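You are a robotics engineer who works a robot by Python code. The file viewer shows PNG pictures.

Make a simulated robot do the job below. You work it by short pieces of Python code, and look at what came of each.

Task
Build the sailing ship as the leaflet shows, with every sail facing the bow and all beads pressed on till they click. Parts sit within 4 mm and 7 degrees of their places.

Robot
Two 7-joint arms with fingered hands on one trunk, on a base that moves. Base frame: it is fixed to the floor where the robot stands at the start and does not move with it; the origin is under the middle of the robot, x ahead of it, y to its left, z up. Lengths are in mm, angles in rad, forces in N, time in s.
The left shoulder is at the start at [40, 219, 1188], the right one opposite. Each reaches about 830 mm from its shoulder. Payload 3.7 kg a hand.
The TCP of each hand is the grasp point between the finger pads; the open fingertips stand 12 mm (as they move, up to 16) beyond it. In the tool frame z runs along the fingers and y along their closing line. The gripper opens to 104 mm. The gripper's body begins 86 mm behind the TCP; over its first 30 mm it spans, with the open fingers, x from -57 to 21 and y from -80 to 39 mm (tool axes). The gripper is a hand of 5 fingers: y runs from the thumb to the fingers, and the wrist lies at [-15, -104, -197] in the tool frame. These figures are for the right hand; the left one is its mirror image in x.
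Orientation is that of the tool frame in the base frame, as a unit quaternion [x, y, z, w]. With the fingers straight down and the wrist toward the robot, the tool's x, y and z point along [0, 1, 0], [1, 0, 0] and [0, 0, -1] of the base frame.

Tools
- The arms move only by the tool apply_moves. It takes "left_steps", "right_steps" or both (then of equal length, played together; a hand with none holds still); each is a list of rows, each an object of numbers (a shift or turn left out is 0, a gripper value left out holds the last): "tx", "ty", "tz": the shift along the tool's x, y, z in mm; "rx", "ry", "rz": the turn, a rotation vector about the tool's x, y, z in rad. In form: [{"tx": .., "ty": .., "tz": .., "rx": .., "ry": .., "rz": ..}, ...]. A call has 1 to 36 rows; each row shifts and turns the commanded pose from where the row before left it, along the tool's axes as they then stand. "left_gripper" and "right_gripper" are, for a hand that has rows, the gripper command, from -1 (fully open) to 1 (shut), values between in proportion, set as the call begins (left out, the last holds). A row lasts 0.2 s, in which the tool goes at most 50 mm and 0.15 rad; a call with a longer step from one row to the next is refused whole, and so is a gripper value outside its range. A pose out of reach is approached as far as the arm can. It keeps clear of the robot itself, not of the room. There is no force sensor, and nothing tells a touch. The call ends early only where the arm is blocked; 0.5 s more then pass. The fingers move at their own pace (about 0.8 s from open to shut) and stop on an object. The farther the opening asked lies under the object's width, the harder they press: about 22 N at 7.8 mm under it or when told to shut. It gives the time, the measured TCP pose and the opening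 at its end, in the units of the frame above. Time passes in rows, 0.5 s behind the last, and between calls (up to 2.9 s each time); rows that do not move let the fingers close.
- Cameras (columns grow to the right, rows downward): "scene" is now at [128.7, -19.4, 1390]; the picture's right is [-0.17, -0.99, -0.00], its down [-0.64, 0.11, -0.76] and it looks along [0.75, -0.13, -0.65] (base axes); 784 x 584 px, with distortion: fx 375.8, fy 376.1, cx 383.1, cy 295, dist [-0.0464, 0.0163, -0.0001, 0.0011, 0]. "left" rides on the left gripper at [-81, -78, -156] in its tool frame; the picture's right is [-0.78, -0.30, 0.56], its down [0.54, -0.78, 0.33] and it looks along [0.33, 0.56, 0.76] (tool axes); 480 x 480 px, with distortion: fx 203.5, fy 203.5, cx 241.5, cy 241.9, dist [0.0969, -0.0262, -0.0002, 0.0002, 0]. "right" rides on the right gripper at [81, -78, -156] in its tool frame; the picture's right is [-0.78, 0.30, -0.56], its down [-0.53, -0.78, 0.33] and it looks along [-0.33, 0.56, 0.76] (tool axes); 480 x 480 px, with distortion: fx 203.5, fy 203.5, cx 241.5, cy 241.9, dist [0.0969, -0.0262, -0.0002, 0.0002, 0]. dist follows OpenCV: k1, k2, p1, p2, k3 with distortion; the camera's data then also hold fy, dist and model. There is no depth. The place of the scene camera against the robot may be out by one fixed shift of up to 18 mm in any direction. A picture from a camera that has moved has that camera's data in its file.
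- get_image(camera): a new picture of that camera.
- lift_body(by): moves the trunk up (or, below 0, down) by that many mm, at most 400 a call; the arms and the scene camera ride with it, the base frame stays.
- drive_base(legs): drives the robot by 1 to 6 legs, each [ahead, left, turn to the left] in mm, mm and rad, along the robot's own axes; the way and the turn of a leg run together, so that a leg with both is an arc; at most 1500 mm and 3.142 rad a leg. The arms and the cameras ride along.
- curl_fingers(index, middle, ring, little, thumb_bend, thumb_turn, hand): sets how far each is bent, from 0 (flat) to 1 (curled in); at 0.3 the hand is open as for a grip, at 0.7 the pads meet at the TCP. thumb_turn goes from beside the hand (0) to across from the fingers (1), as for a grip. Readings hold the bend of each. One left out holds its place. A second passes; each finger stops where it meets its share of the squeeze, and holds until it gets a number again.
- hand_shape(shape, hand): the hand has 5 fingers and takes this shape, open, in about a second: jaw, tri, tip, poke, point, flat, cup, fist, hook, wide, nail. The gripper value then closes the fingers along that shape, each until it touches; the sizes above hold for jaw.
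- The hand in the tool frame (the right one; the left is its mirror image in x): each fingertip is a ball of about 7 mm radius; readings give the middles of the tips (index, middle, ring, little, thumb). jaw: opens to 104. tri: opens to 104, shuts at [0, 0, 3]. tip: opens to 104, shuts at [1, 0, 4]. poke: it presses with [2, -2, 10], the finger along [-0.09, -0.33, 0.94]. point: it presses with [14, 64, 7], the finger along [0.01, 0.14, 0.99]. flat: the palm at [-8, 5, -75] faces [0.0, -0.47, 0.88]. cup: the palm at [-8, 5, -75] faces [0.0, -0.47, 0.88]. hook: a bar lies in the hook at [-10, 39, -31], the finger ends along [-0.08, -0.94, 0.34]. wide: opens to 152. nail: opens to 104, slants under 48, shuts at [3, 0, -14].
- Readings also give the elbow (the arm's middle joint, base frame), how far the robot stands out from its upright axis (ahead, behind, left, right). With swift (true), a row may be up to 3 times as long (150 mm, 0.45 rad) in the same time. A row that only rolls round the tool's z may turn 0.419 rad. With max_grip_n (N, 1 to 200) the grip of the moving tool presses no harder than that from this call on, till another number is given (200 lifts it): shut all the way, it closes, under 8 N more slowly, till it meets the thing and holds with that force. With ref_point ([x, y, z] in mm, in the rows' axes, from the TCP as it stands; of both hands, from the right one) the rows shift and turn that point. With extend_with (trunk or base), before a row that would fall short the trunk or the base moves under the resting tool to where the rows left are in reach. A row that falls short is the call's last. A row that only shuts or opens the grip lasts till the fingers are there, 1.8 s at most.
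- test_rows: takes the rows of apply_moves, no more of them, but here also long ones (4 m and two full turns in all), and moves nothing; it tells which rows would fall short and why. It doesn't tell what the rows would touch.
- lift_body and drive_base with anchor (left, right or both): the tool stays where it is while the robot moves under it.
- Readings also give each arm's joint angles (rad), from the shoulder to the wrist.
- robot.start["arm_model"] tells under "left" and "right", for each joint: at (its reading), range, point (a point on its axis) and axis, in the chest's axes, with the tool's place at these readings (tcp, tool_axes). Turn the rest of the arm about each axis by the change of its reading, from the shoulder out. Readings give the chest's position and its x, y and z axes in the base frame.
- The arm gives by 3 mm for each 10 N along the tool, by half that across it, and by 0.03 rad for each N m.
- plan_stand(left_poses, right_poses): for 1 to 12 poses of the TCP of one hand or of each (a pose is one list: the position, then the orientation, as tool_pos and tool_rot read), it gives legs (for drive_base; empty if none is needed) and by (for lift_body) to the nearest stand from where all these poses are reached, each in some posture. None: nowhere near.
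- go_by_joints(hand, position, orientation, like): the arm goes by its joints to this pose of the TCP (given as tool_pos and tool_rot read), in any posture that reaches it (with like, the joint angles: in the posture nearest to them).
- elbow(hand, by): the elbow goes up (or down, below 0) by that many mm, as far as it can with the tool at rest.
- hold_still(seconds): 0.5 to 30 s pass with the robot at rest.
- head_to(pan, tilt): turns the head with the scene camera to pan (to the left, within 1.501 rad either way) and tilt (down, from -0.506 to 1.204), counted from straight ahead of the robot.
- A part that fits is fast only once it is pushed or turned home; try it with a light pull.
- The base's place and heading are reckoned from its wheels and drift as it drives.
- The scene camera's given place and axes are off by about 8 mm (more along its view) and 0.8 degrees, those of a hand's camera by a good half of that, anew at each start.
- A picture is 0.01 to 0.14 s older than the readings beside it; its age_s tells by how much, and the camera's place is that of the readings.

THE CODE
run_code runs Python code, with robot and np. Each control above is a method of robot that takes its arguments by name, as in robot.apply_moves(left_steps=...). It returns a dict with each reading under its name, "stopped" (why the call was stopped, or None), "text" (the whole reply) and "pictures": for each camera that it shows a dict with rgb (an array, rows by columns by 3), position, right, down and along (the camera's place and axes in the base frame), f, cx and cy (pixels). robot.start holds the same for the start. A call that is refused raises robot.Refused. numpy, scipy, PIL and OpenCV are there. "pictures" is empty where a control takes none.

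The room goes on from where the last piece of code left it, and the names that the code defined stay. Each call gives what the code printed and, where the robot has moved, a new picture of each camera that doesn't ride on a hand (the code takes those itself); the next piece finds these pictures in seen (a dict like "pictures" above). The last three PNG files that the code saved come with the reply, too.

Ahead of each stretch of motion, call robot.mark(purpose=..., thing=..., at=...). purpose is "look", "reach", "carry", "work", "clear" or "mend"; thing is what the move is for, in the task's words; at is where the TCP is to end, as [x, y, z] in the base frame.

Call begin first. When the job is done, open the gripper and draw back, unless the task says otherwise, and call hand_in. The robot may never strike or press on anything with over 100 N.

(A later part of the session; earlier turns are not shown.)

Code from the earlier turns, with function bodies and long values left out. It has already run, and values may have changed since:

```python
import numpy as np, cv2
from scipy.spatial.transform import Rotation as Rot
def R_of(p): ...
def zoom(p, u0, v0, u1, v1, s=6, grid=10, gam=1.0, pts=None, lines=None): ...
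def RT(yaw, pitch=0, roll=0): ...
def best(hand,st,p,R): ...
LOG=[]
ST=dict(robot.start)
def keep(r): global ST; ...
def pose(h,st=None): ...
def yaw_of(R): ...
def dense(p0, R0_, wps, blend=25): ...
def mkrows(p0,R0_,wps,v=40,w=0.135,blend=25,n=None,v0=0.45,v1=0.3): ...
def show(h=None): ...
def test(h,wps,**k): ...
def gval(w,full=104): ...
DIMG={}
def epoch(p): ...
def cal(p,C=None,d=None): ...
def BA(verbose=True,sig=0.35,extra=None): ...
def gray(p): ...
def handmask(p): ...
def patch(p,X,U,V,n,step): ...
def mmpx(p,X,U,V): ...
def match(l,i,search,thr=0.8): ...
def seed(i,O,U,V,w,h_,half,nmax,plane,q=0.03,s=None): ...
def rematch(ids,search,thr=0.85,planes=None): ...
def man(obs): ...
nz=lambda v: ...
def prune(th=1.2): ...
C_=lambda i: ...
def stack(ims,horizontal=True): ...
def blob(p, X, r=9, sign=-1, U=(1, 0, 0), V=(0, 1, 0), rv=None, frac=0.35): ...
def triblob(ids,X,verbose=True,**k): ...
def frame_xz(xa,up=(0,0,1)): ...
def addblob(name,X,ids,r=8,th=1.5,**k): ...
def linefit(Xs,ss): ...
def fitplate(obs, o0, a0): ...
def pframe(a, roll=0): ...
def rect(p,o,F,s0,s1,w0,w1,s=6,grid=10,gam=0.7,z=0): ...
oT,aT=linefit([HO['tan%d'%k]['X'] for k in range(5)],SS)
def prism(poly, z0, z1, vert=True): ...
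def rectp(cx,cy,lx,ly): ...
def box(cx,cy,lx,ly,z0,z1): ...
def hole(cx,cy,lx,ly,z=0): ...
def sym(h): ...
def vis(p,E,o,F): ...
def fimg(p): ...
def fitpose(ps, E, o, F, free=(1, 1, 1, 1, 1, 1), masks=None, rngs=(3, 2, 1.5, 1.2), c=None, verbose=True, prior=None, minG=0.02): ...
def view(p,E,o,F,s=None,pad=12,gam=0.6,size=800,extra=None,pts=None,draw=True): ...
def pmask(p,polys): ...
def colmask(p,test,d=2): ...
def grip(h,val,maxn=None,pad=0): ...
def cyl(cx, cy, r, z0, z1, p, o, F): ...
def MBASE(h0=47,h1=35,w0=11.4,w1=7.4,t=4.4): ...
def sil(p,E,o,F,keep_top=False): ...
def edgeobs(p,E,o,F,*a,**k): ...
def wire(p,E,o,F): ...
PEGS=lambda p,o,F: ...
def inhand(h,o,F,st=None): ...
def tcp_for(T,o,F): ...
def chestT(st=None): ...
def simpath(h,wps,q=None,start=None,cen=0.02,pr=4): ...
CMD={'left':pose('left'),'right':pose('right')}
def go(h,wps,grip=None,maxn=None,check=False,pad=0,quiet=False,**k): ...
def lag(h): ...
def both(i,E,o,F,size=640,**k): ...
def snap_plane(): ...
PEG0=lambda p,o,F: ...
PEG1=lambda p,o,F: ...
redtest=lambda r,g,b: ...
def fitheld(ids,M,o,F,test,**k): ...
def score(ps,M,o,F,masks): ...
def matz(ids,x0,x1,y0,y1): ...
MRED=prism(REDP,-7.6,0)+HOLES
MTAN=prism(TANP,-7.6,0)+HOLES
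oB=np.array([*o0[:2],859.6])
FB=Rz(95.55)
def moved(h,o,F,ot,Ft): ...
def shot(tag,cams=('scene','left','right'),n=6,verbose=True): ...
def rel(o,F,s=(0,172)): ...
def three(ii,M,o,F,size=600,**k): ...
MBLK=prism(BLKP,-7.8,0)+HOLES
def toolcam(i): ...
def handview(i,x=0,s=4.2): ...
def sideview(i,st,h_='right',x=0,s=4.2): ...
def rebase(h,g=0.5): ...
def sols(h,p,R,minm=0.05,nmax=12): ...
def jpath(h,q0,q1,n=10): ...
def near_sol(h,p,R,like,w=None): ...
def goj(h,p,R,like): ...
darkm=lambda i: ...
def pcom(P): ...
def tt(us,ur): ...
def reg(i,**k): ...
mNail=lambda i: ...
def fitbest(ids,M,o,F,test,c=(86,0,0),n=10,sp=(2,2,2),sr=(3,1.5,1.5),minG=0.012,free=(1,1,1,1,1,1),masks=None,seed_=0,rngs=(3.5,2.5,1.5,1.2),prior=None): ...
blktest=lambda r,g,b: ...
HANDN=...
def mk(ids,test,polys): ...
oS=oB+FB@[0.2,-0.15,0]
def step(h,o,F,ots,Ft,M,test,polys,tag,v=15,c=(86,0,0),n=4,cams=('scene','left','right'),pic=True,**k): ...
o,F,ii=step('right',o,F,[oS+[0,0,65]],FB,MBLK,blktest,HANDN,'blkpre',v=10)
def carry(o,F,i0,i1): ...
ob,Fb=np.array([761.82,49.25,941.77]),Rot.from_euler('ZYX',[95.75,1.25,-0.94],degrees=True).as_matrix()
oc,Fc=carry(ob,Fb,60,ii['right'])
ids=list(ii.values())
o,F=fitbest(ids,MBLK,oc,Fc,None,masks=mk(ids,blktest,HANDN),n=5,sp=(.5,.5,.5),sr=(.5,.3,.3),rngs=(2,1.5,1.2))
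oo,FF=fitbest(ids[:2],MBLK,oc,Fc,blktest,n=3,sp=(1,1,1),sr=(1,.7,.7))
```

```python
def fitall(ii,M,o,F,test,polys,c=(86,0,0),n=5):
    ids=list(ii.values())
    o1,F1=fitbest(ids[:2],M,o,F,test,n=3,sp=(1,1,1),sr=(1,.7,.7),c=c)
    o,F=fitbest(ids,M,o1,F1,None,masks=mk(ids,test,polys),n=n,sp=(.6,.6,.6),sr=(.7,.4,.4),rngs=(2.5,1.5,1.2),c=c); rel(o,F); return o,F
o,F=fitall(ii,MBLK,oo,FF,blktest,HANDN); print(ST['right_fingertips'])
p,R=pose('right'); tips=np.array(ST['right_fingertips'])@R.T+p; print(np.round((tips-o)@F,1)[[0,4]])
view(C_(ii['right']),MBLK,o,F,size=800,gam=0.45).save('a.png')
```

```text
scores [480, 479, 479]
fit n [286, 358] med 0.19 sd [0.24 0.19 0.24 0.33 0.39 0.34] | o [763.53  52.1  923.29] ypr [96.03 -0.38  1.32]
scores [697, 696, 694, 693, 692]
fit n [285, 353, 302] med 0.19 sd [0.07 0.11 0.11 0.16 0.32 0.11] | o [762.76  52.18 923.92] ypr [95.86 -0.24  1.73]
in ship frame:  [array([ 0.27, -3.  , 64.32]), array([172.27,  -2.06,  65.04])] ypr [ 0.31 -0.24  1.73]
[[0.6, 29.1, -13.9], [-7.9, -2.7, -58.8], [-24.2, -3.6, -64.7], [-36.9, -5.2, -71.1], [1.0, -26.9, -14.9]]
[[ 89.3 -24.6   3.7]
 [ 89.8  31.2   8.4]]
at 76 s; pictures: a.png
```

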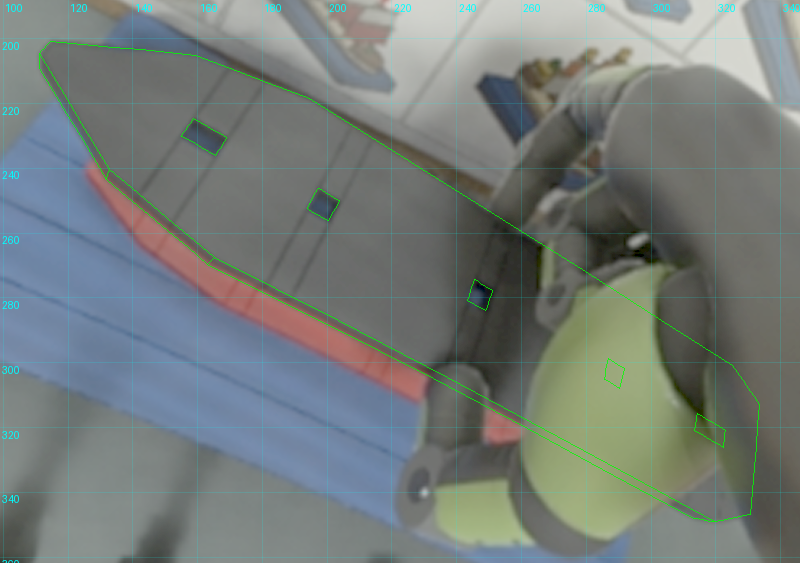

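```python
def step(h,o,F,ots,Ft,M,test,polys,tag,v=15,c=(86,0,0),pic=True,**k):
    go(h,[moved(h,o,F,ot,Ft) for ot in ots],v=v,blend=1,pad=1,**k)
    ii=shot(tag,verbose=False); o,F=fitall(ii,M,np.array(ots[-1]),Ft,test,polys,c=c)
    if pic: three(ii,M,o,F,640,pad=20,gam=0.5)
    return o,F,ii
o,F,ii=step('right',o,F,[oS+[0,0,63.5],oS+[0,0,56]],FB,MBLK,blktest,HANDN,'blkin0',v=3.5,v0=0.8,v1=0.6); print(ST['right_fingertips'])
```

```text
right t 77.5 at [748.6 139.3 907.5] yaw 5.1 meas-cmd [-0.3 -1.8  0.6] deg [ 0.25  0.13 -0.12] w 43.8 q [ 1.52  0.27 -1.75  1.61  0.95 -1.52  1.92]
scores [438, 433, 429]
fit n [278, 343] med 0.20 sd [0.22 0.18 0.22 0.26 0.43 0.27] | o [760.03  51.62 915.19] ypr [95.39 -0.2  -0.16]
scores [650, 646, 645, 645, 643]
fit n [277, 349, 299] med 0.19 sd [0.07 0.11 0.1  0.14 0.34 0.1 ] | o [759.78  51.64 915.34] ypr [95.42 -0.23  0.18]
in ship frame:  [array([3.000e-02, 2.000e-02, 5.574e+01]), array([172.03,  -0.38,  56.43])] ypr [-0.13 -0.23  0.18]
[[0.6, 29.1, -13.9], [-7.9, -2.7, -58.8], [-24.2, -3.6, -64.7], [-36.9, -5.2, -71.1], [1.0, -26.9, -14.9]]
at 78 s; pictures: scene, a.png
```

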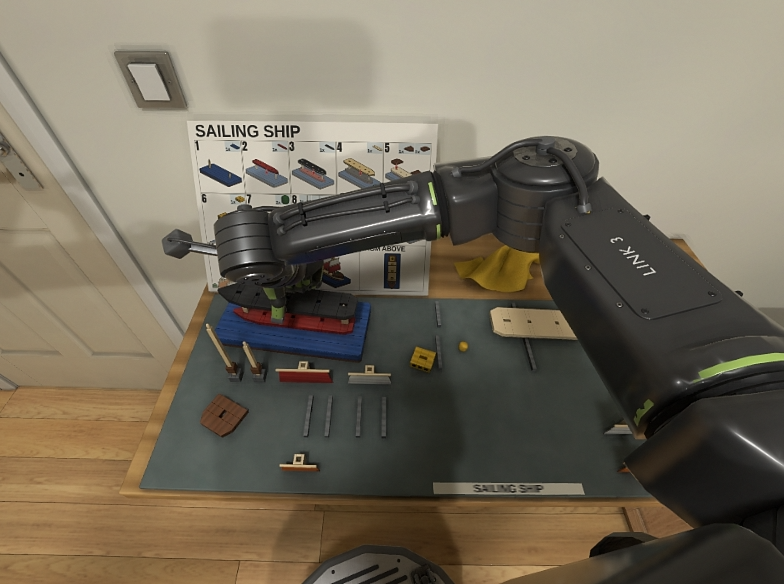

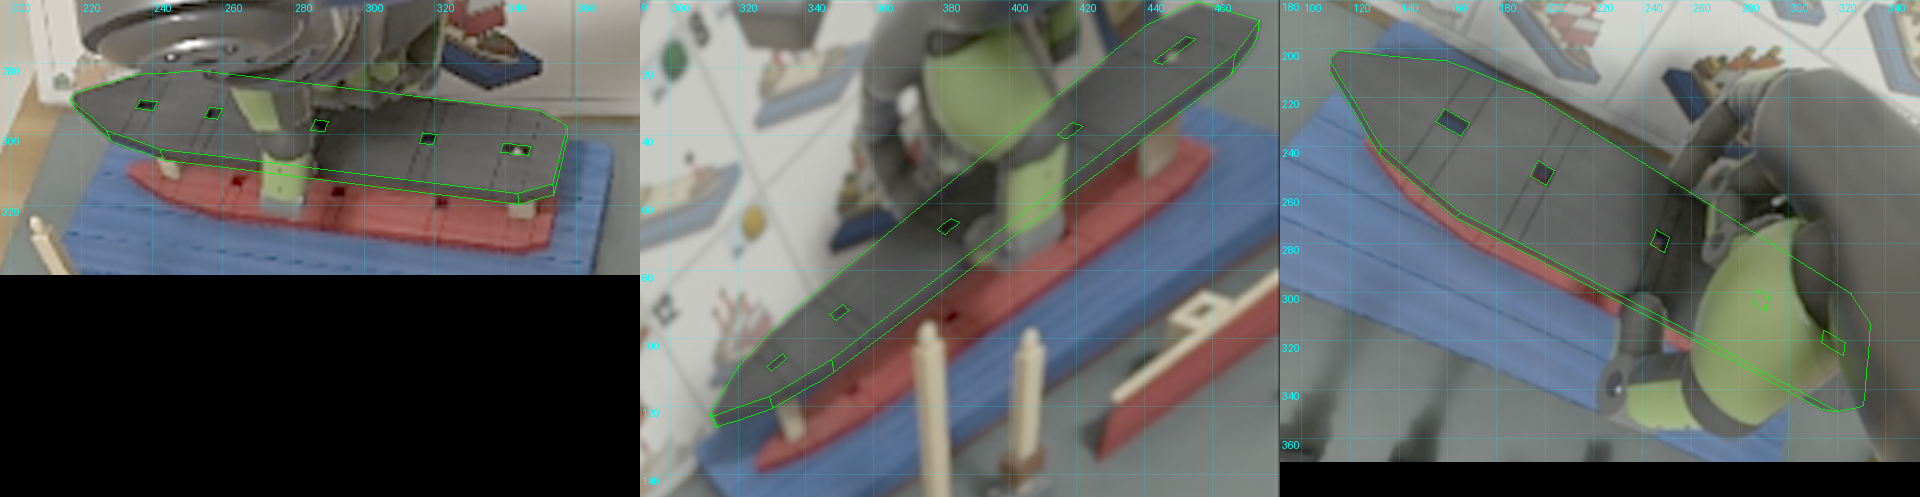

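```python
o,F,ii=step('right',o,F,[oS+[0,0,35]],FB,MBLK,blktest,HANDN,'blkin1',v=4,v0=0.8,v1=0.6); print(ST['right_fingertips'])
```

```text
right t 79.0 at [747.9 140.9 886.2] yaw 5.2 meas-cmd [-0.9 -0.3  0.4] deg [-0.07 -0.26 -0.08] w 43.8 q [ 1.5   0.25 -1.79  1.58  0.93 -1.49  1.94]
scores [417, 413, 205]
fit n [267, 317] med 0.18 sd [0.22 0.17 0.24 0.27 0.45 0.27] | o [760.08  52.07 898.27] ypr [95.52  2.3   0.2 ]
scores [668, 665, 663, 663, 661]
fit n [271, 321, 317] med 0.18 sd [0.07 0.1  0.11 0.16 0.33 0.1 ] | o [760.21  51.93 898.17] ypr [95.62  2.25  0.4 ]
in ship frame:  [array([ 0.27, -0.44, 38.57]), array([172.14,  -0.22,  31.82])] ypr [0.07 2.25 0.4 ]
[[0.6, 29.1, -13.9], [-7.9, -2.7, -58.8], [-24.2, -3.6, -64.7], [-36.9, -5.2, -71.1], [1.0, -26.9, -14.9]]
at 79 s; pictures: scene, a.png
```

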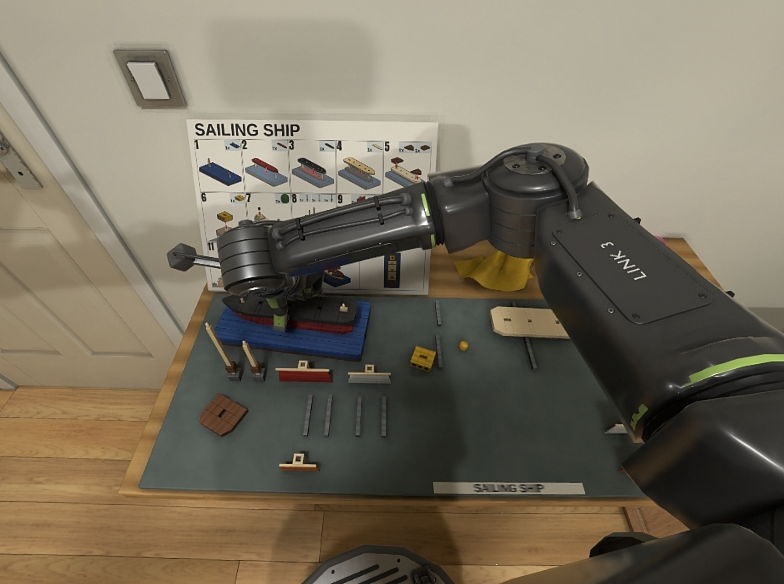

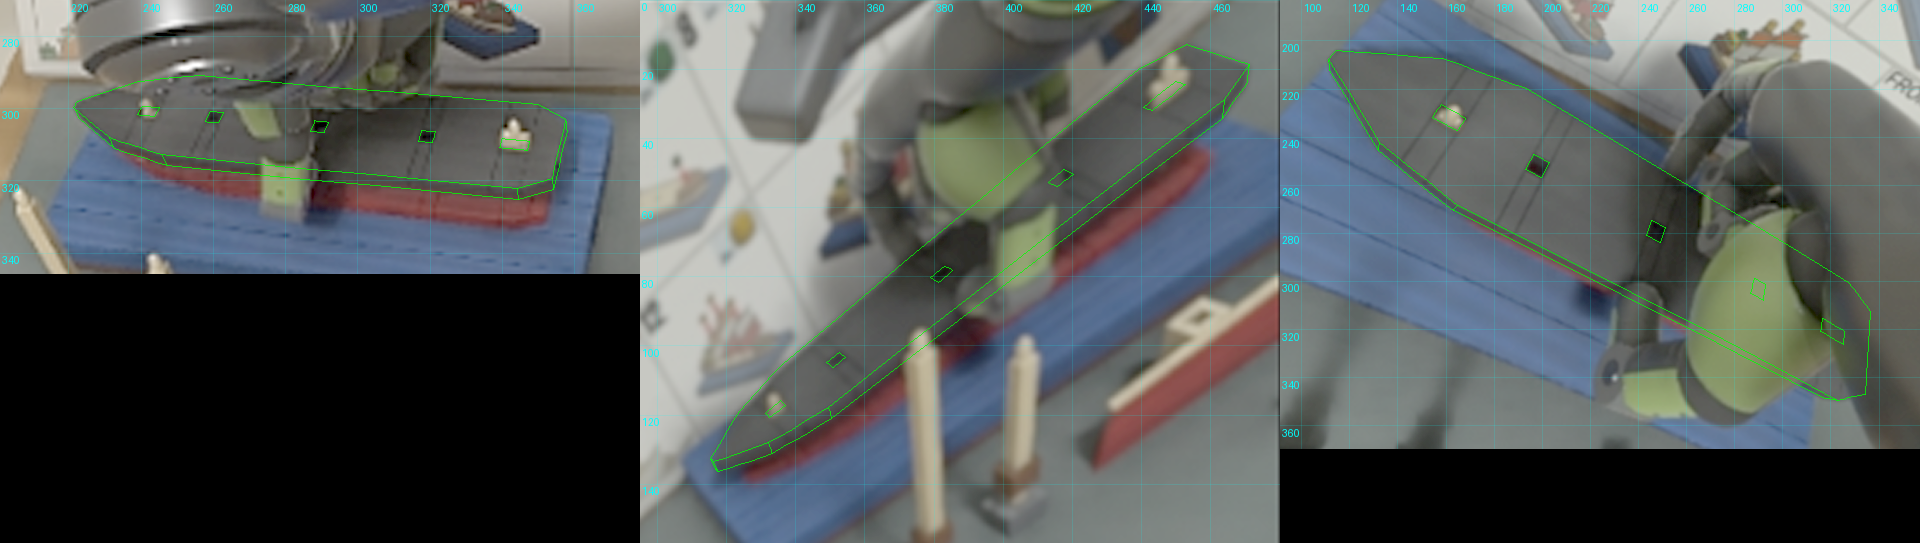

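```python
go('right',[moved('right',o,F,oS+[0,0,17],FB)],v=5,v0=0.7,v1=0.5)
robot.mark(purpose='clear',thing='black hull plate',at=(CMD['right'][0]+[0,0,80]).tolist())
grip('right',gval(60))
ii=shot('blkdown',verbose=False); o,F=fitall(ii,MBLK,oS+[0,0,16],FB,blktest,HANDN); three(ii,MBLK,o,F,640,pad=20,gam=0.5)
oT,FT=fitpose([C_(i) for i in (11,13,15,39,40,42,7)],MTAN,oT,pframe(aT),c=(86,0,0))
```

```text
right t 80.3 at [748.1 140.  877.5] yaw 5.4 meas-cmd [-0.6 -1.6  9.7] deg [ 0.44 -0.76 -0.05] w 45.1 q [ 1.48  0.27 -1.8   1.6   0.87 -1.45  1.98]
right [746.  142.9 872. ] yaw 5.6 z-axis [-0.051  0.063 -0.997] w 60.5 q [ 1.47  0.26 -1.81  1.6   0.86 -1.45  1.98] elbow [738.2, -166.4, 1153.6]
t 81.6 stopped None chest [290.1, -119.6, 1185.4]
[[0.3, 36.5, -4.7], [-8.6, -4.9, -45.7], [-24.9, -6.9, -57.2], [-36.1, -8.0, -62.1], [0.3, -38.0, -6.0]]
scores [119, 117, 111]
fit n [127, 120] med 0.34 sd [0.41 0.3  0.41 0.49 1.03 0.53] | o [754.91  53.3  878.48] ypr [93.41  1.67 -1.63]
scores [175, 164, 162, 162, 159]
fit n [124, 99, 135] med 0.36 sd [0.4  0.19 0.48 0.61 1.17 0.47] | o [758.49  54.07 876.11] ypr [94.52  0.38 -9.2 ]
in ship frame:  [array([ 2.57,  1.07, 16.51]), array([174.53,  -2.02,  15.38])] ypr [-1.03  0.38 -9.2 ]
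fit n [339, 472, 505, 294, 479, 493, 292] med 0.18 sd [0.02 0.03 0.04 0.06 0.15 0.03] | o [ 841.77 -215.56  853.62] ypr [-77.94   2.37   0.25]
at 82 s; pictures: scene, a.png
```

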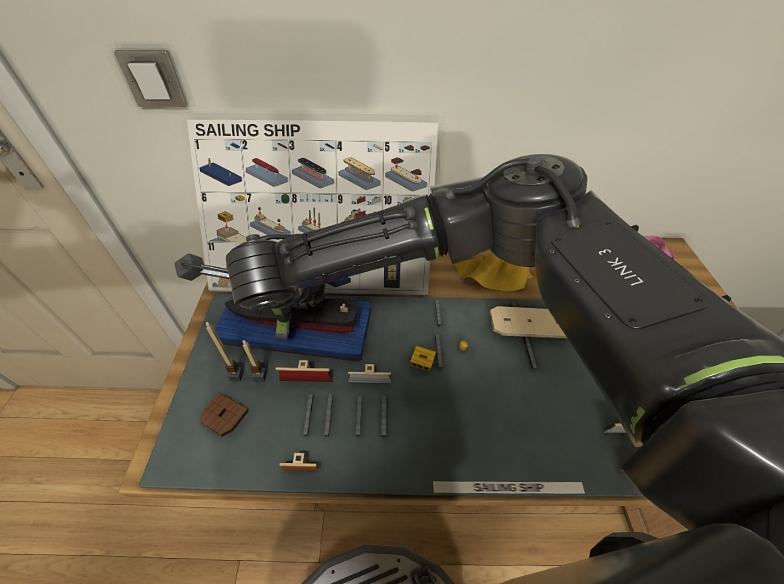

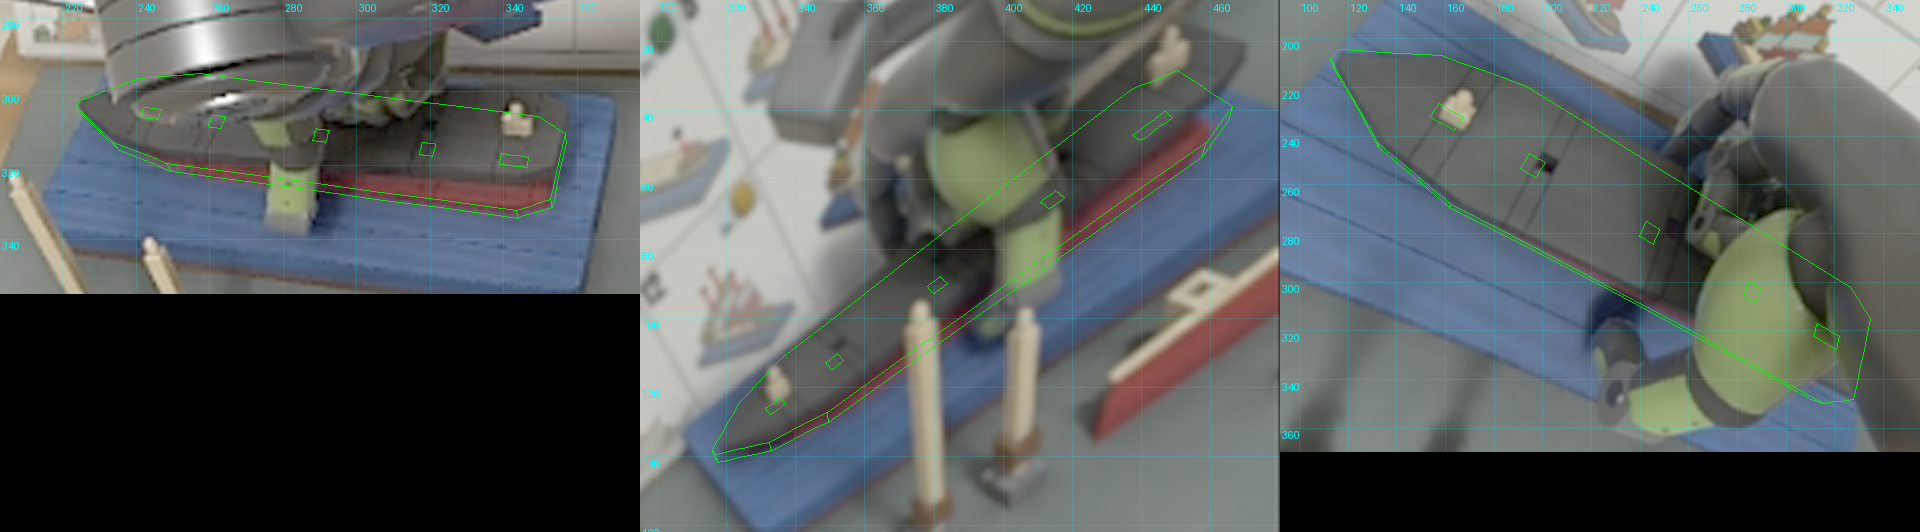

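```python
def fitall2(ii,M,z0,z1,test,polys):
    F0=FB@Rot.from_rotvec([0,np.arctan((z0-z1)/172),0]).as_matrix(); return fitall(ii,M,oS+[0,0,z0],F0,test,polys)
o,F=fitall2(ii,MBLK,37,22,blktest,HANDN)
p,R=pose('right'); tips=np.array(ST['right_fingertips'])@R.T+p; print(np.round((tips-o)@F,1),np.round(tips[:,2]-oB[2],1))
for i in ii.values():
    oo,FF=fitpose([C_(i)],MRED,oB+[0,0,8],FB,masks=[colmask(C_(i),redtest,1)],free=(1,1,0,0,0,0),c=(86,0,0),rngs=(2,1.5),verbose=False); rel(oo,FF)
three(ii,MBLK,o,F,640,pad=20,gam=0.5)
```

```text
scores [356, 355, 354]
fit n [251, 288] med 0.21 sd [0.25 0.16 0.28 0.3  0.57 0.29] | o [760.61  52.25 895.51] ypr [95.62  4.62 -0.13]
scores [568, 566, 565, 564, 561]
fit n [250, 287, 308] med 0.21 sd [0.1  0.1  0.16 0.2  0.45 0.14] | o [760.62  52.47 895.49] ypr [95.63  4.42 -0.61]
in ship frame:  [array([ 0.77, -0.9 , 35.89]), array([172.26,  -0.64,  22.63])] ypr [ 0.08  4.42 -0.61]
[[ 92.7 -30.9 -13.6]
 [ 77.9   8.3  27.9]
 [ 60.1   9.7  37. ]
 [ 48.3  10.6  40.3]
 [ 92.3  43.5  -8.2]] [15.5 57.6 68.  72.2 20.1]
in ship frame:  [array([-0.52,  0.15,  8.  ]), array([1.7148e+02, 1.5000e-01, 8.0000e+00])] ypr [0. 0. 0.]
in ship frame:  [array([-0.05,  0.18,  8.  ]), array([171.95,   0.18,   8.  ])] ypr [0. 0. 0.]
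in ship frame:  [array([110.07,  -0.34,   8.  ]), array([282.07,  -0.34,   8.  ])] ypr [0. 0. 0.]
at 82 s; pictures: a.png
```

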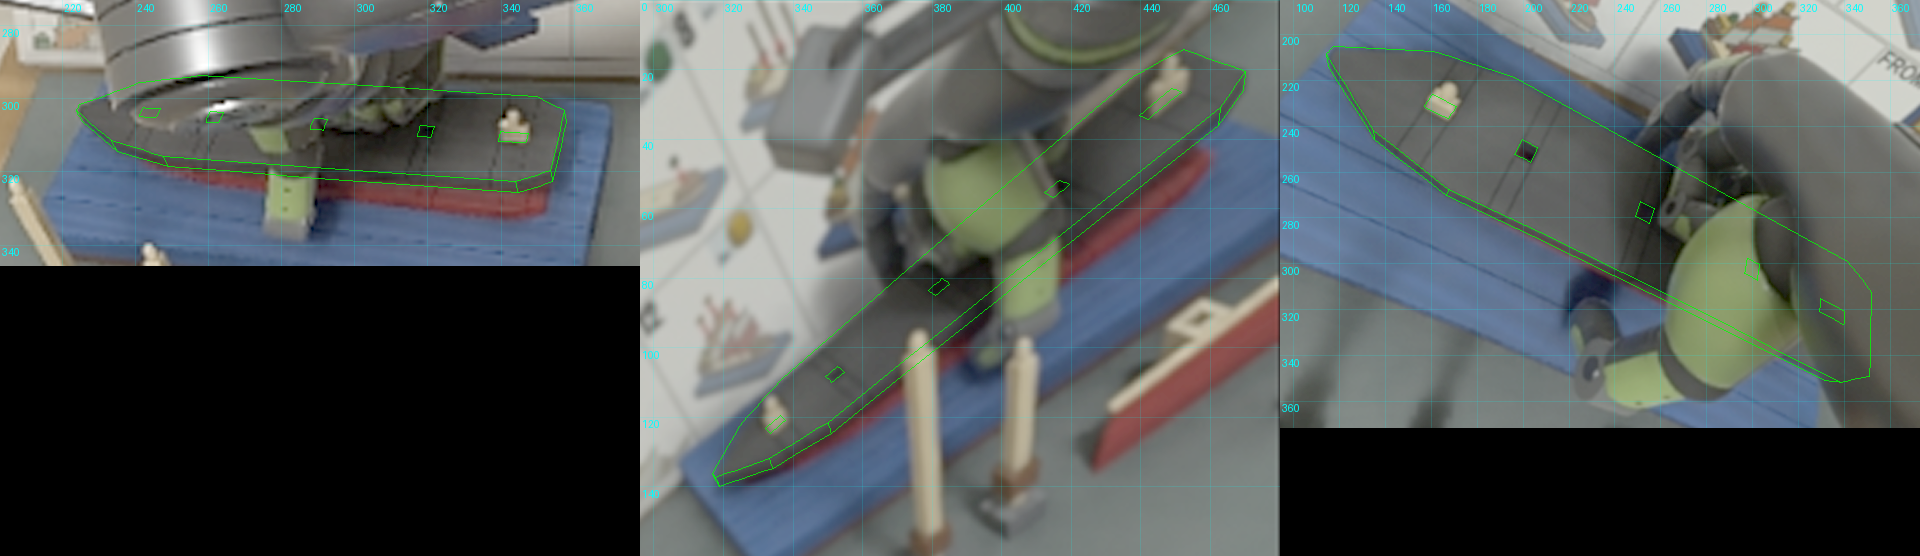

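```python
Rp=RT(5.5); thumb=np.array([0.3,-38,-6.]); c,Q=CMD['right']
def at_thumb(s,w,z): return oS+FB@[s,w,z+9.7]-Rp@thumb
robot.mark(purpose='mend',thing='black hull plate',at=at_thumb(24,0,16).tolist())
off=np.array([0.7,0.5,0])
go('right',[(c+[5,0,6],Q),(c+[7,0,38],Rp),(at_thumb(24,0,44)+off,Rp),(at_thumb(24,0,38)+off,Rp)],v=22,blend=8,v1=0.3)
go('right',[(at_thumb(24,0,22)+off,Rp)],v=5,v0=0.8,v1=0.6,pad=1)
ii=shot('blkpress',verbose=False); 
stack([zoom(C_(ii['scene']),210,270,380,350,s=5.5,gam=0.5),zoom(C_(ii['left']),300,0,480,150,s=4.5,gam=0.5)]).save('b.png')
o,F=fitbest([ii['scene'],ii['left']],MBLK,oS+[0,0,19],FB,blktest,n=8,sp=(.5,.5,3),sr=(.5,1,.3)); rel(o,F)
```

```text
right t 83.6 at [794.4  77.8 901.5] yaw 5.4 meas-cmd [-1.8 -1.8  0.2] deg [-0.08 -0.08 -0.15] w 60.6 q [ 1.57  0.44 -1.85  1.74  0.88 -1.47  1.91]
right t 85.1 at [793.8  79.1 898.7] yaw 5.5 meas-cmd [-2.4 -0.5 13.4] deg [0.21 0.74 0.01] w 59.1 q [ 1.55  0.44 -1.84  1.71  0.89 -1.45  1.89]
scores [230, 213, 150, 119, 112, 109, 95, 90]
fit n [209, 231] med 0.29 sd [0.38 0.25 0.43 0.51 0.68 0.45] | o [766.66  51.81 884.3 ] ypr [ 98.49   0.81 -11.02]
in ship frame:  [array([-0.47, -6.84, 24.7 ]), array([171.28,   1.99,  22.26])] ypr [  2.94   0.81 -11.02]
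at 85 s; pictures: scene, b.png
```

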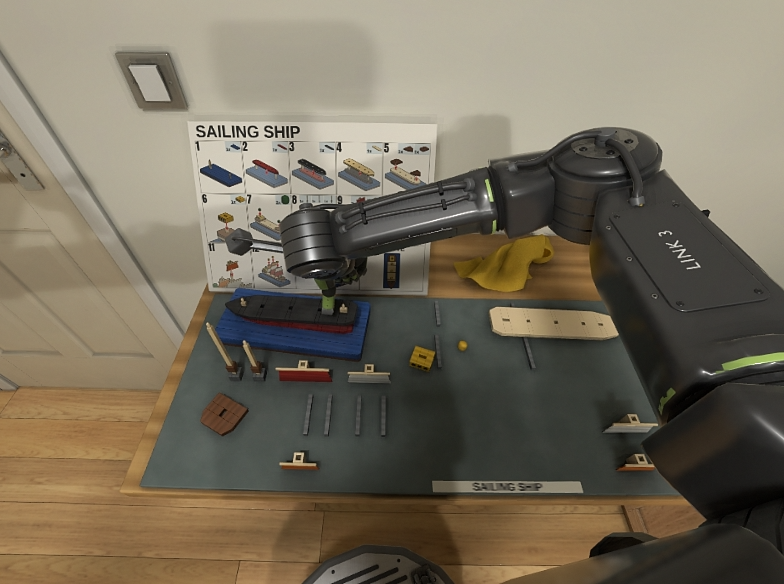

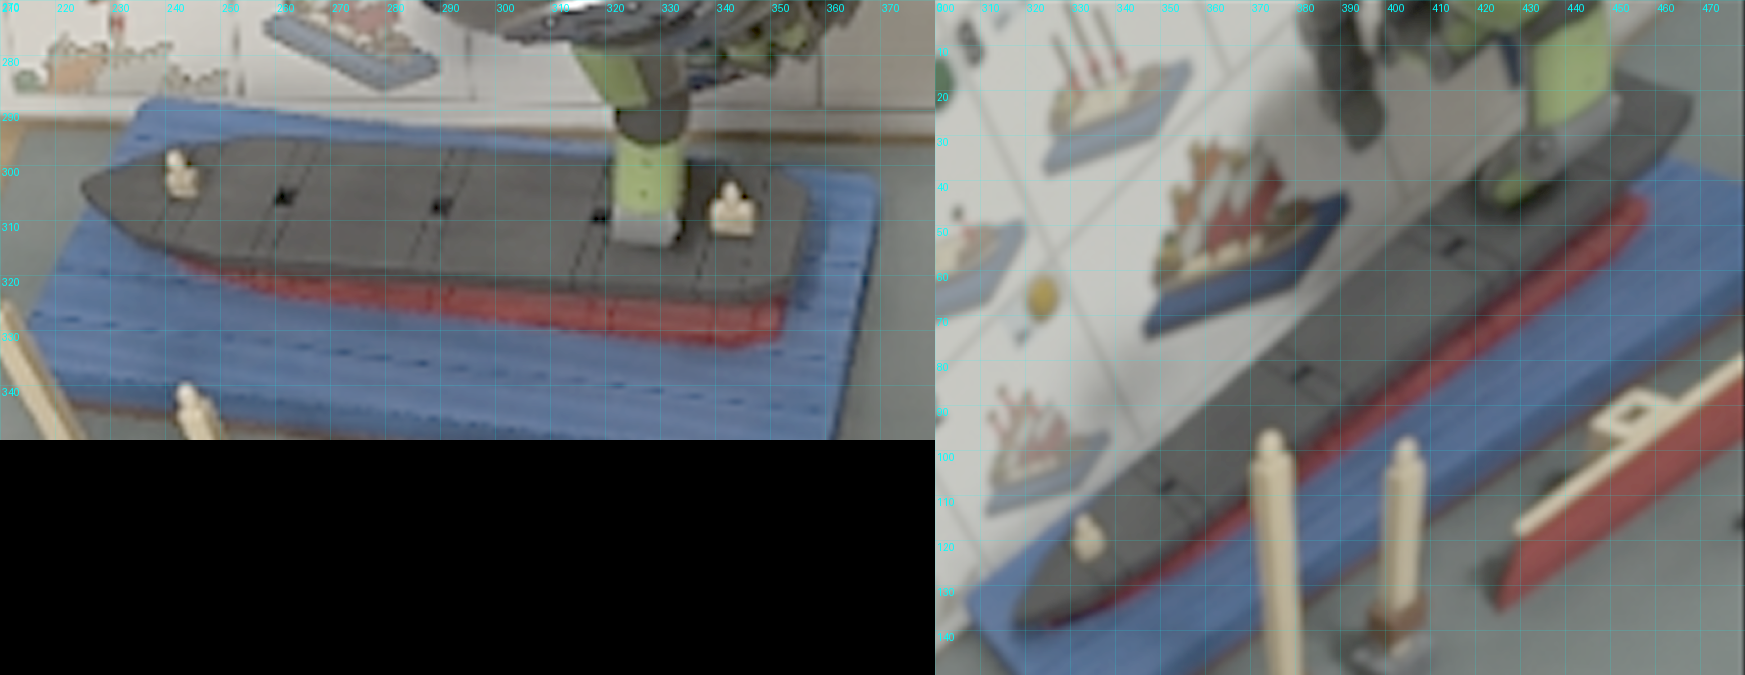

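```python
index=np.array([0.3,36.5,-4.7]); c,Q=CMD['right']
def at_index(s,w,z): return oS+FB@[s,w,z+9.7]-Rp@index
robot.mark(purpose='mend',thing='black hull plate',at=at_index(-15,0,16).tolist())
off=np.array([1.0,2.0,0])
go('right',[(c+[0,0,44],Rp),(at_index(-15,0,65)+off,Rp),(at_index(-15,0,57)+off,Rp)],v=25,blend=8,pad=1)
ii=shot('blkpress2',verbose=False); print(ST['right_fingertips'])
o,F=fitall2(ii,MBLK,36,22.6,blktest,[[(218,370),(218,290),(262,290),(262,262),(240,256),(246,225),(300,200),(479,262),(479,479),(300,479)]])
p,R=pose('right'); tips=np.array(ST['right_fingertips'])@R.T+p; print(np.round((tips-oS)@FB,1)[[0,4]],DIMG.get(ii['right']))
stack([zoom(C_(ii['scene']),300,270,390,360,s=9,gam=0.5,pts=tips),zoom(C_(ii['right']),170,200,310,340,s=5.8,gam=0.5,pts=list(tips)+[oS+FB@[-15,0,37]])]).save('b.png')
```

```text
right t 87.0 at [724.6  33.6 922.7] yaw 5.5 meas-cmd [-1.5 -1.5  1.1] deg [-0.08 -0.08  0.01] w 60.5 q [ 1.58  0.51 -1.82  2.07  0.89 -1.67  2.09]
[[0.3, 36.5, -4.7], [-9.3, -4.5, -46.8], [-25.3, -6.9, -55.5], [-36.1, -8.0, -62.1], [-0.2, -37.6, -5.8]]
scores [421, 420, 419]
fit n [235, 365] med 0.19 sd [0.25 0.22 0.26 0.33 0.45 0.33] | o [760.04  52.43 895.57] ypr [ 9.54e+01  4.64e+00 -6.00e-02]
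scores [878, 876, 874, 872, 870]
fit n [238, 366, 568] med 0.18 sd [0.09 0.15 0.15 0.2  0.28 0.13] | o [761.02  52.43 894.92] ypr [95.77  4.22 -0.61]
in ship frame:  [array([ 0.69, -1.29, 35.32]), array([172.22,  -0.65,  22.66])] ypr [ 0.22  4.22 -0.61]
[[-14.4   0.4  67.8]
 [-14.9  74.5  68.8]] [ 1.36829808 -1.86312585 -0.6004309  -2.00708333  1.36505431 -1.67349578]
at 87 s; pictures: scene, b.png
```

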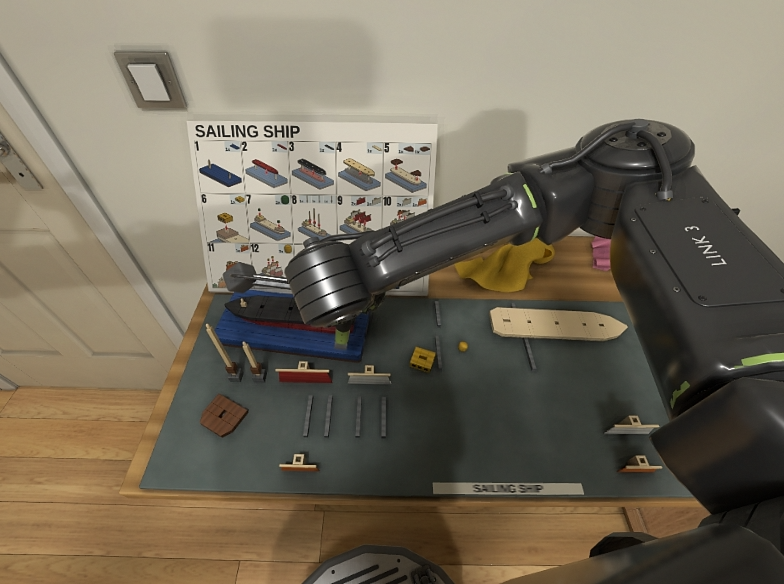

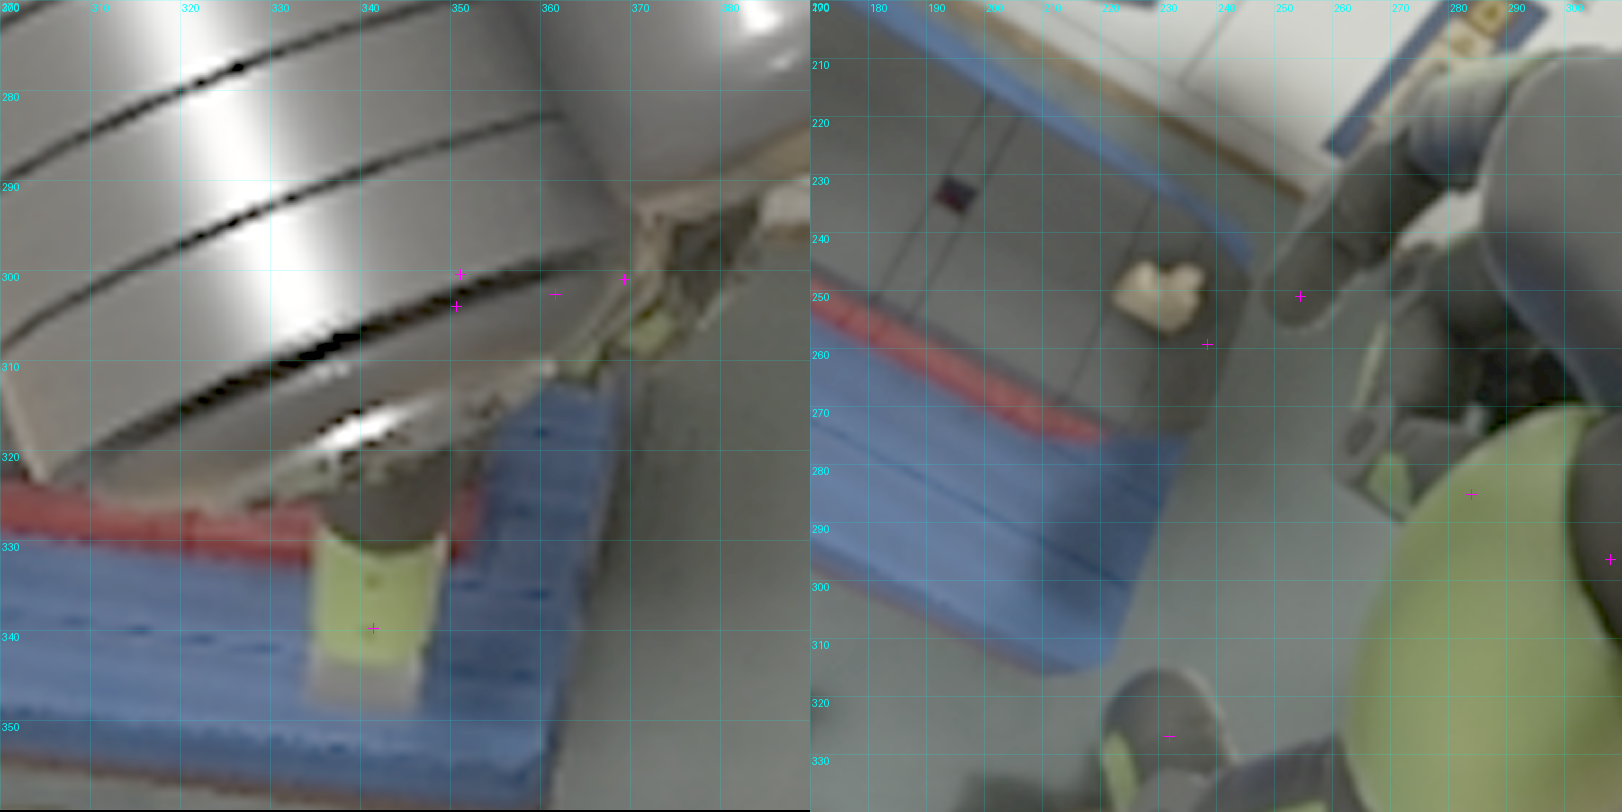

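```python
go('right',[(at_index(-15,0,41)+off,Rp),(at_index(-15,0,30)+off,Rp)],v=6,v0=1,v1=0.4,blend=1,pad=1)
ii=shot('blkpress3',verbose=False); print(ST['right_fingertips'])
HOPEN=[[(218,370),(218,305),(262,300),(262,262),(244,258),(246,225),(300,200),(479,262),(479,479),(300,479)]]
def tiltfit(ii,M,test,polys,cands):
    ids=list(ii.values()); ps=[C_(i) for i in ids]; ms=mk(ids,test,polys); rs=[]
    for z0,z1 in cands:
        F0=FB@Rot.from_rotvec([0,np.arctan((z0-z1)/172),0]).as_matrix(); rs.append((score(ps,M,oS+[0,0,z0],F0,ms)[0],z0,z1,F0))
    t,z0,z1,F0=max(rs,key=lambda r:r[0]); o,F=fitbest(ids,M,oS+[0,0,z0],F0,None,masks=ms,n=3,sp=(.3,.3,1),sr=(.3,.3,.2),rngs=(2.5,1.5,1.2)); rel(o,F); return o,F
o,F=tiltfit(ii,MBLK,blktest,HOPEN,[(a,b) for a in range(16,39,2) for b in range(16,36,2) if abs(a-b)<15])
three(ii,MBLK,o,F,640,pad=20,gam=0.5)
```

```text
right t 88.7 at [727.   35.6 900.8] yaw 5.3 meas-cmd [0.9 0.5 6.2] deg [ 0.3  -1.2  -0.23] w 59.3 q [ 1.54  0.49 -1.86  2.04  0.82 -1.64  2.12]
[[-0.9, 36.8, -6.4], [-9.3, -4.5, -46.8], [-25.3, -6.9, -55.5], [-36.1, -8.0, -62.1], [-0.2, -37.6, -5.8]]
scores [871, 863, 857]
fit n [210, 349, 602] med 0.18 sd [0.1  0.14 0.16 0.2  0.26 0.14] | o [761.47  52.4  894.49] ypr [95.91  4.03 -0.48]
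in ship frame:  [array([ 0.62, -1.73, 34.89]), array([172.19,  -0.67,  22.79])] ypr [ 0.36  4.03 -0.48]
at 89 s; pictures: scene, a.png
```

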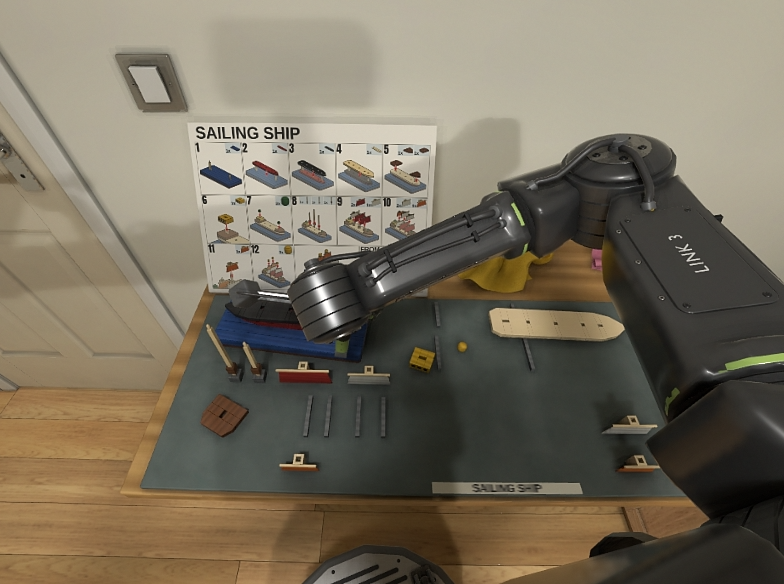

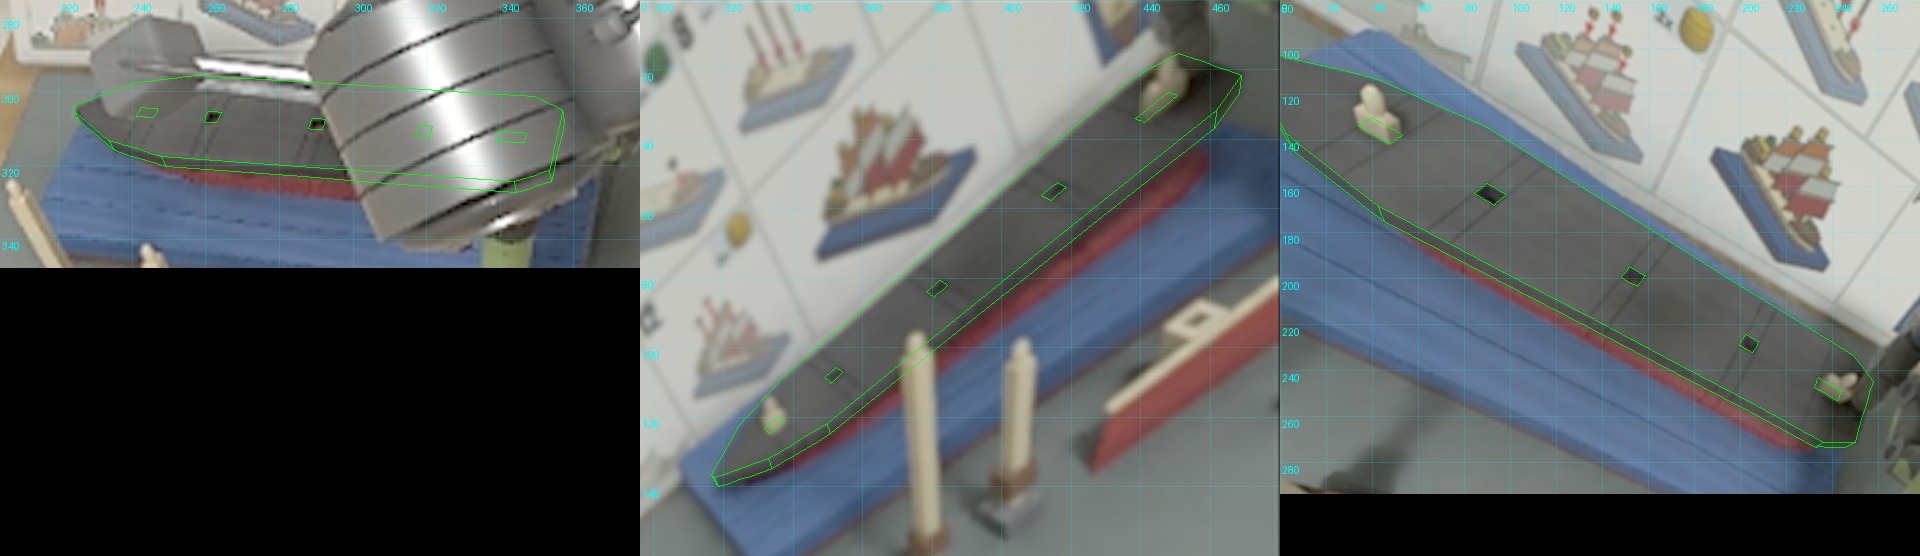

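```python
Fw=FB@Rot.from_rotvec([0,np.radians(4.2),0]).as_matrix(); ow=oS+FB@[0.3,-0.3,35.3]
pg=ow+Fw@[112,0,0.3]; Rg=frame_xz(Fw[:,0]); print(pg)
robot.mark(purpose='mend',thing='black hull plate',at=pg.tolist())
c,Q=CMD['right']
go('right',[(c+[0,0,48],Rp),(pg+[0,0,50]+off,Rg)],v=35,blend=15)
keep(robot.hand_shape(shape='tri',hand='right'))
go('right',[(pg+[0,0,30]+off,Rg)],grip=gval(62),n=4,pad=1); print(ST['right_fingertips'])
ii=shot('blkre0',verbose=False)
def truepose(i):
    # hand pose as corrected by the picture's registration
    h_=LOG[i]['cam']; p,R=pose(h_,LOG[i]['st']); a=cal(LOG[i],d=np.zeros(6)); b=C_(i); D=R_of(b).T@R_of(a); return b['position']+D@(p-a['position']),D@R
pt,Rt=truepose(ii['right']); err=pt-(pg+[0,0,30]); print('error',err)
go('right',[(CMD['right'][0]-err+[0,0,-30],Rg)],v=12,pad=1)
grip('right',gval(39),20,pad=3); lag('right')
ii=shot('blkre1',verbose=False)
HTRI=[[(250,345),(252,300),(270,275),(262,262),(232,256),(236,225),(300,200),(400,262),(400,400),(322,400),(322,325),(275,350)],[(215,345),(218,302),(256,302),(256,345)]]
o,F=tiltfit(ii,MBLK,blktest,HTRI,[(35,22.7),(35,26),(33,24)])
pt,Rt=truepose(ii['right']); print(np.round((np.array(ST['right_fingertips'])@Rt.T+pt-o)@F,1)[[0,1,4]])
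three(ii,MBLK,o,F,640,pad=20,gam=0.5)
```

```text
[749.39934854 163.35529303 886.99651626]
right t 90.6 at [749.8 164.6 936.6] yaw 5.4 meas-cmd [-0.6 -0.8 -0.4] deg [ 0.06 -0.04 -0.2 ] w 60.1 q [ 1.59  0.12 -1.77  1.46  1.01 -1.61  1.84]
right t 93.0 at [748.4 165.1 917.5] yaw 5.4 meas-cmd [-2.  -0.3  0.5] deg [ 0.05  0.12 -0.12] w 61.1 q [ 1.56  0.12 -1.79  1.44  0.98 -1.59  1.85]
[[8.0, 36.9, 4.0], [-7.7, 37.2, 4.2], [-25.3, -6.9, -55.5], [-36.5, -8.1, -61.7], [0.0, -40.7, 3.1]]
error [ 0.5994691   1.67322252 -1.04585072]
right t 94.3 at [749.1 163.2 887.7] yaw 5.4 meas-cmd [-0.7 -0.5 -0.3] deg [-0.01 -0.13 -0.19] w 60.6 q [ 1.5   0.11 -1.82  1.42  0.93 -1.56  1.87]
right [749.4 163.1 888.1] yaw 5.4 z-axis [ 0.006 -0.07  -0.997] w 41.9 q [ 1.5   0.11 -1.82  1.42  0.93 -1.56  1.87] elbow [716.6, -123.7, 1164.3]
t 96.4 stopped None chest [291.6, -120.2, 1189.5]
[[9.2, 28.2, 3.4], [-8.2, 28.4, 4.1], [-24.5, -6.0, -63.7], [-35.8, -5.7, -69.7], [0.2, -29.4, 3.2]]
right t 96.4 at [749.4 163.1 888.1] yaw 5.4 meas-cmd [-0.4 -0.6  0.1] deg [ 0.14  0.04 -0.2 ] w 41.9 q [ 1.5   0.11 -1.82  1.42  0.93 -1.56  1.87]
scores [596, 596, 589]
fit n [273, 320, 281] med 0.20 sd [0.09 0.1  0.16 0.23 0.42 0.13] | o [761.16  52.09 894.24] ypr [95.78  4.25 -0.25]
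in ship frame:  [array([ 0.34, -1.39, 34.64]), array([171.86,  -0.7 ,  21.91])] ypr [ 0.23  4.25 -0.25]
[[119.5 -30.2  -1.7]
 [102.1 -30.2  -2.4]
 [111.   27.5  -1.2]]
at 96 s; pictures: scene, a.png
```

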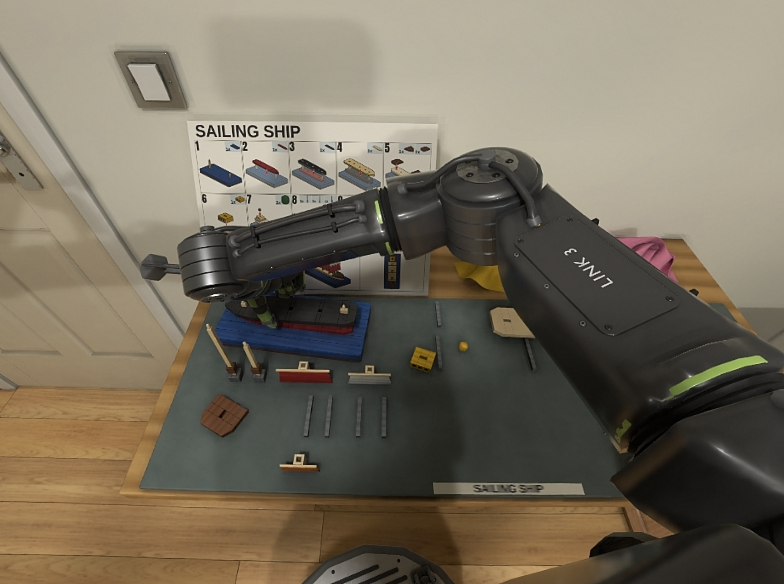

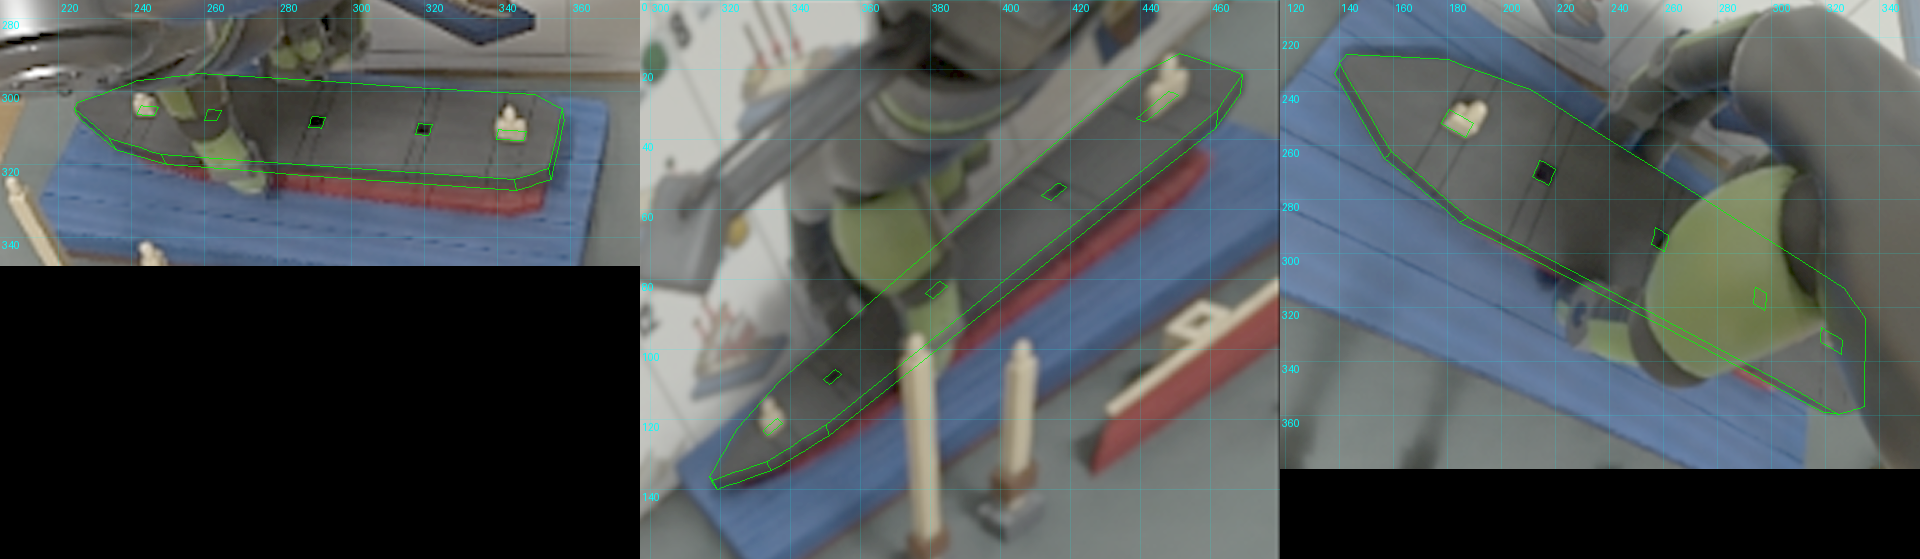

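```python
ow,Fw=o.copy(),F.copy(); Ft=Rot.from_rotvec(-np.radians(4.25)*FB[:,1]).as_matrix()@Fw
go('right',[moved('right',ow,Fw,ow+FB@[-0.2,0,0],Ft)],n=4,pad=1); print(ST['right_fingertips'])
ii=shot('blkre2',verbose=False)
o,F=tiltfit(ii,MBLK,blktest,HTRI,[(a,b) for a in range(28,39,2) for b in range(22,39,2) if abs(a-b)<15])
pt,Rt=truepose(ii['right']); print(np.round((np.array(ST['right_fingertips'])@Rt.T+pt-o)@F,1)[[0,1,4]])
three(ii,MBLK,o,F,640,pad=20,gam=0.5)
```

```text
right t 97.9 at [749.7 164.  894.5] yaw 5.5 meas-cmd [-0.1  0.4 -1.9] deg [-0.11 -0.41 -0.04] w 42.0 q [ 1.53  0.16 -1.82  1.5   0.92 -1.52  1.93]
[[9.2, 28.2, 3.4], [-8.2, 28.4, 4.1], [-24.7, -4.3, -65.5], [-36.8, -6.0, -70.7], [0.2, -29.4, 3.2]]
scores [630, 630, 629]
fit n [271, 339, 279] med 0.19 sd [0.08 0.1  0.14 0.21 0.38 0.11] | o [761.57  51.3  895.69] ypr [95.78  1.88 -0.14]
in ship frame:  [array([-0.49, -1.73, 36.09]), array([171.42,  -1.05,  30.43])] ypr [ 0.23  1.88 -0.14]
[[121.3 -28.   -0.7]
 [103.9 -28.2  -1.9]
 [112.5  29.6  -0.9]]
at 98 s; pictures: scene, a.png
```

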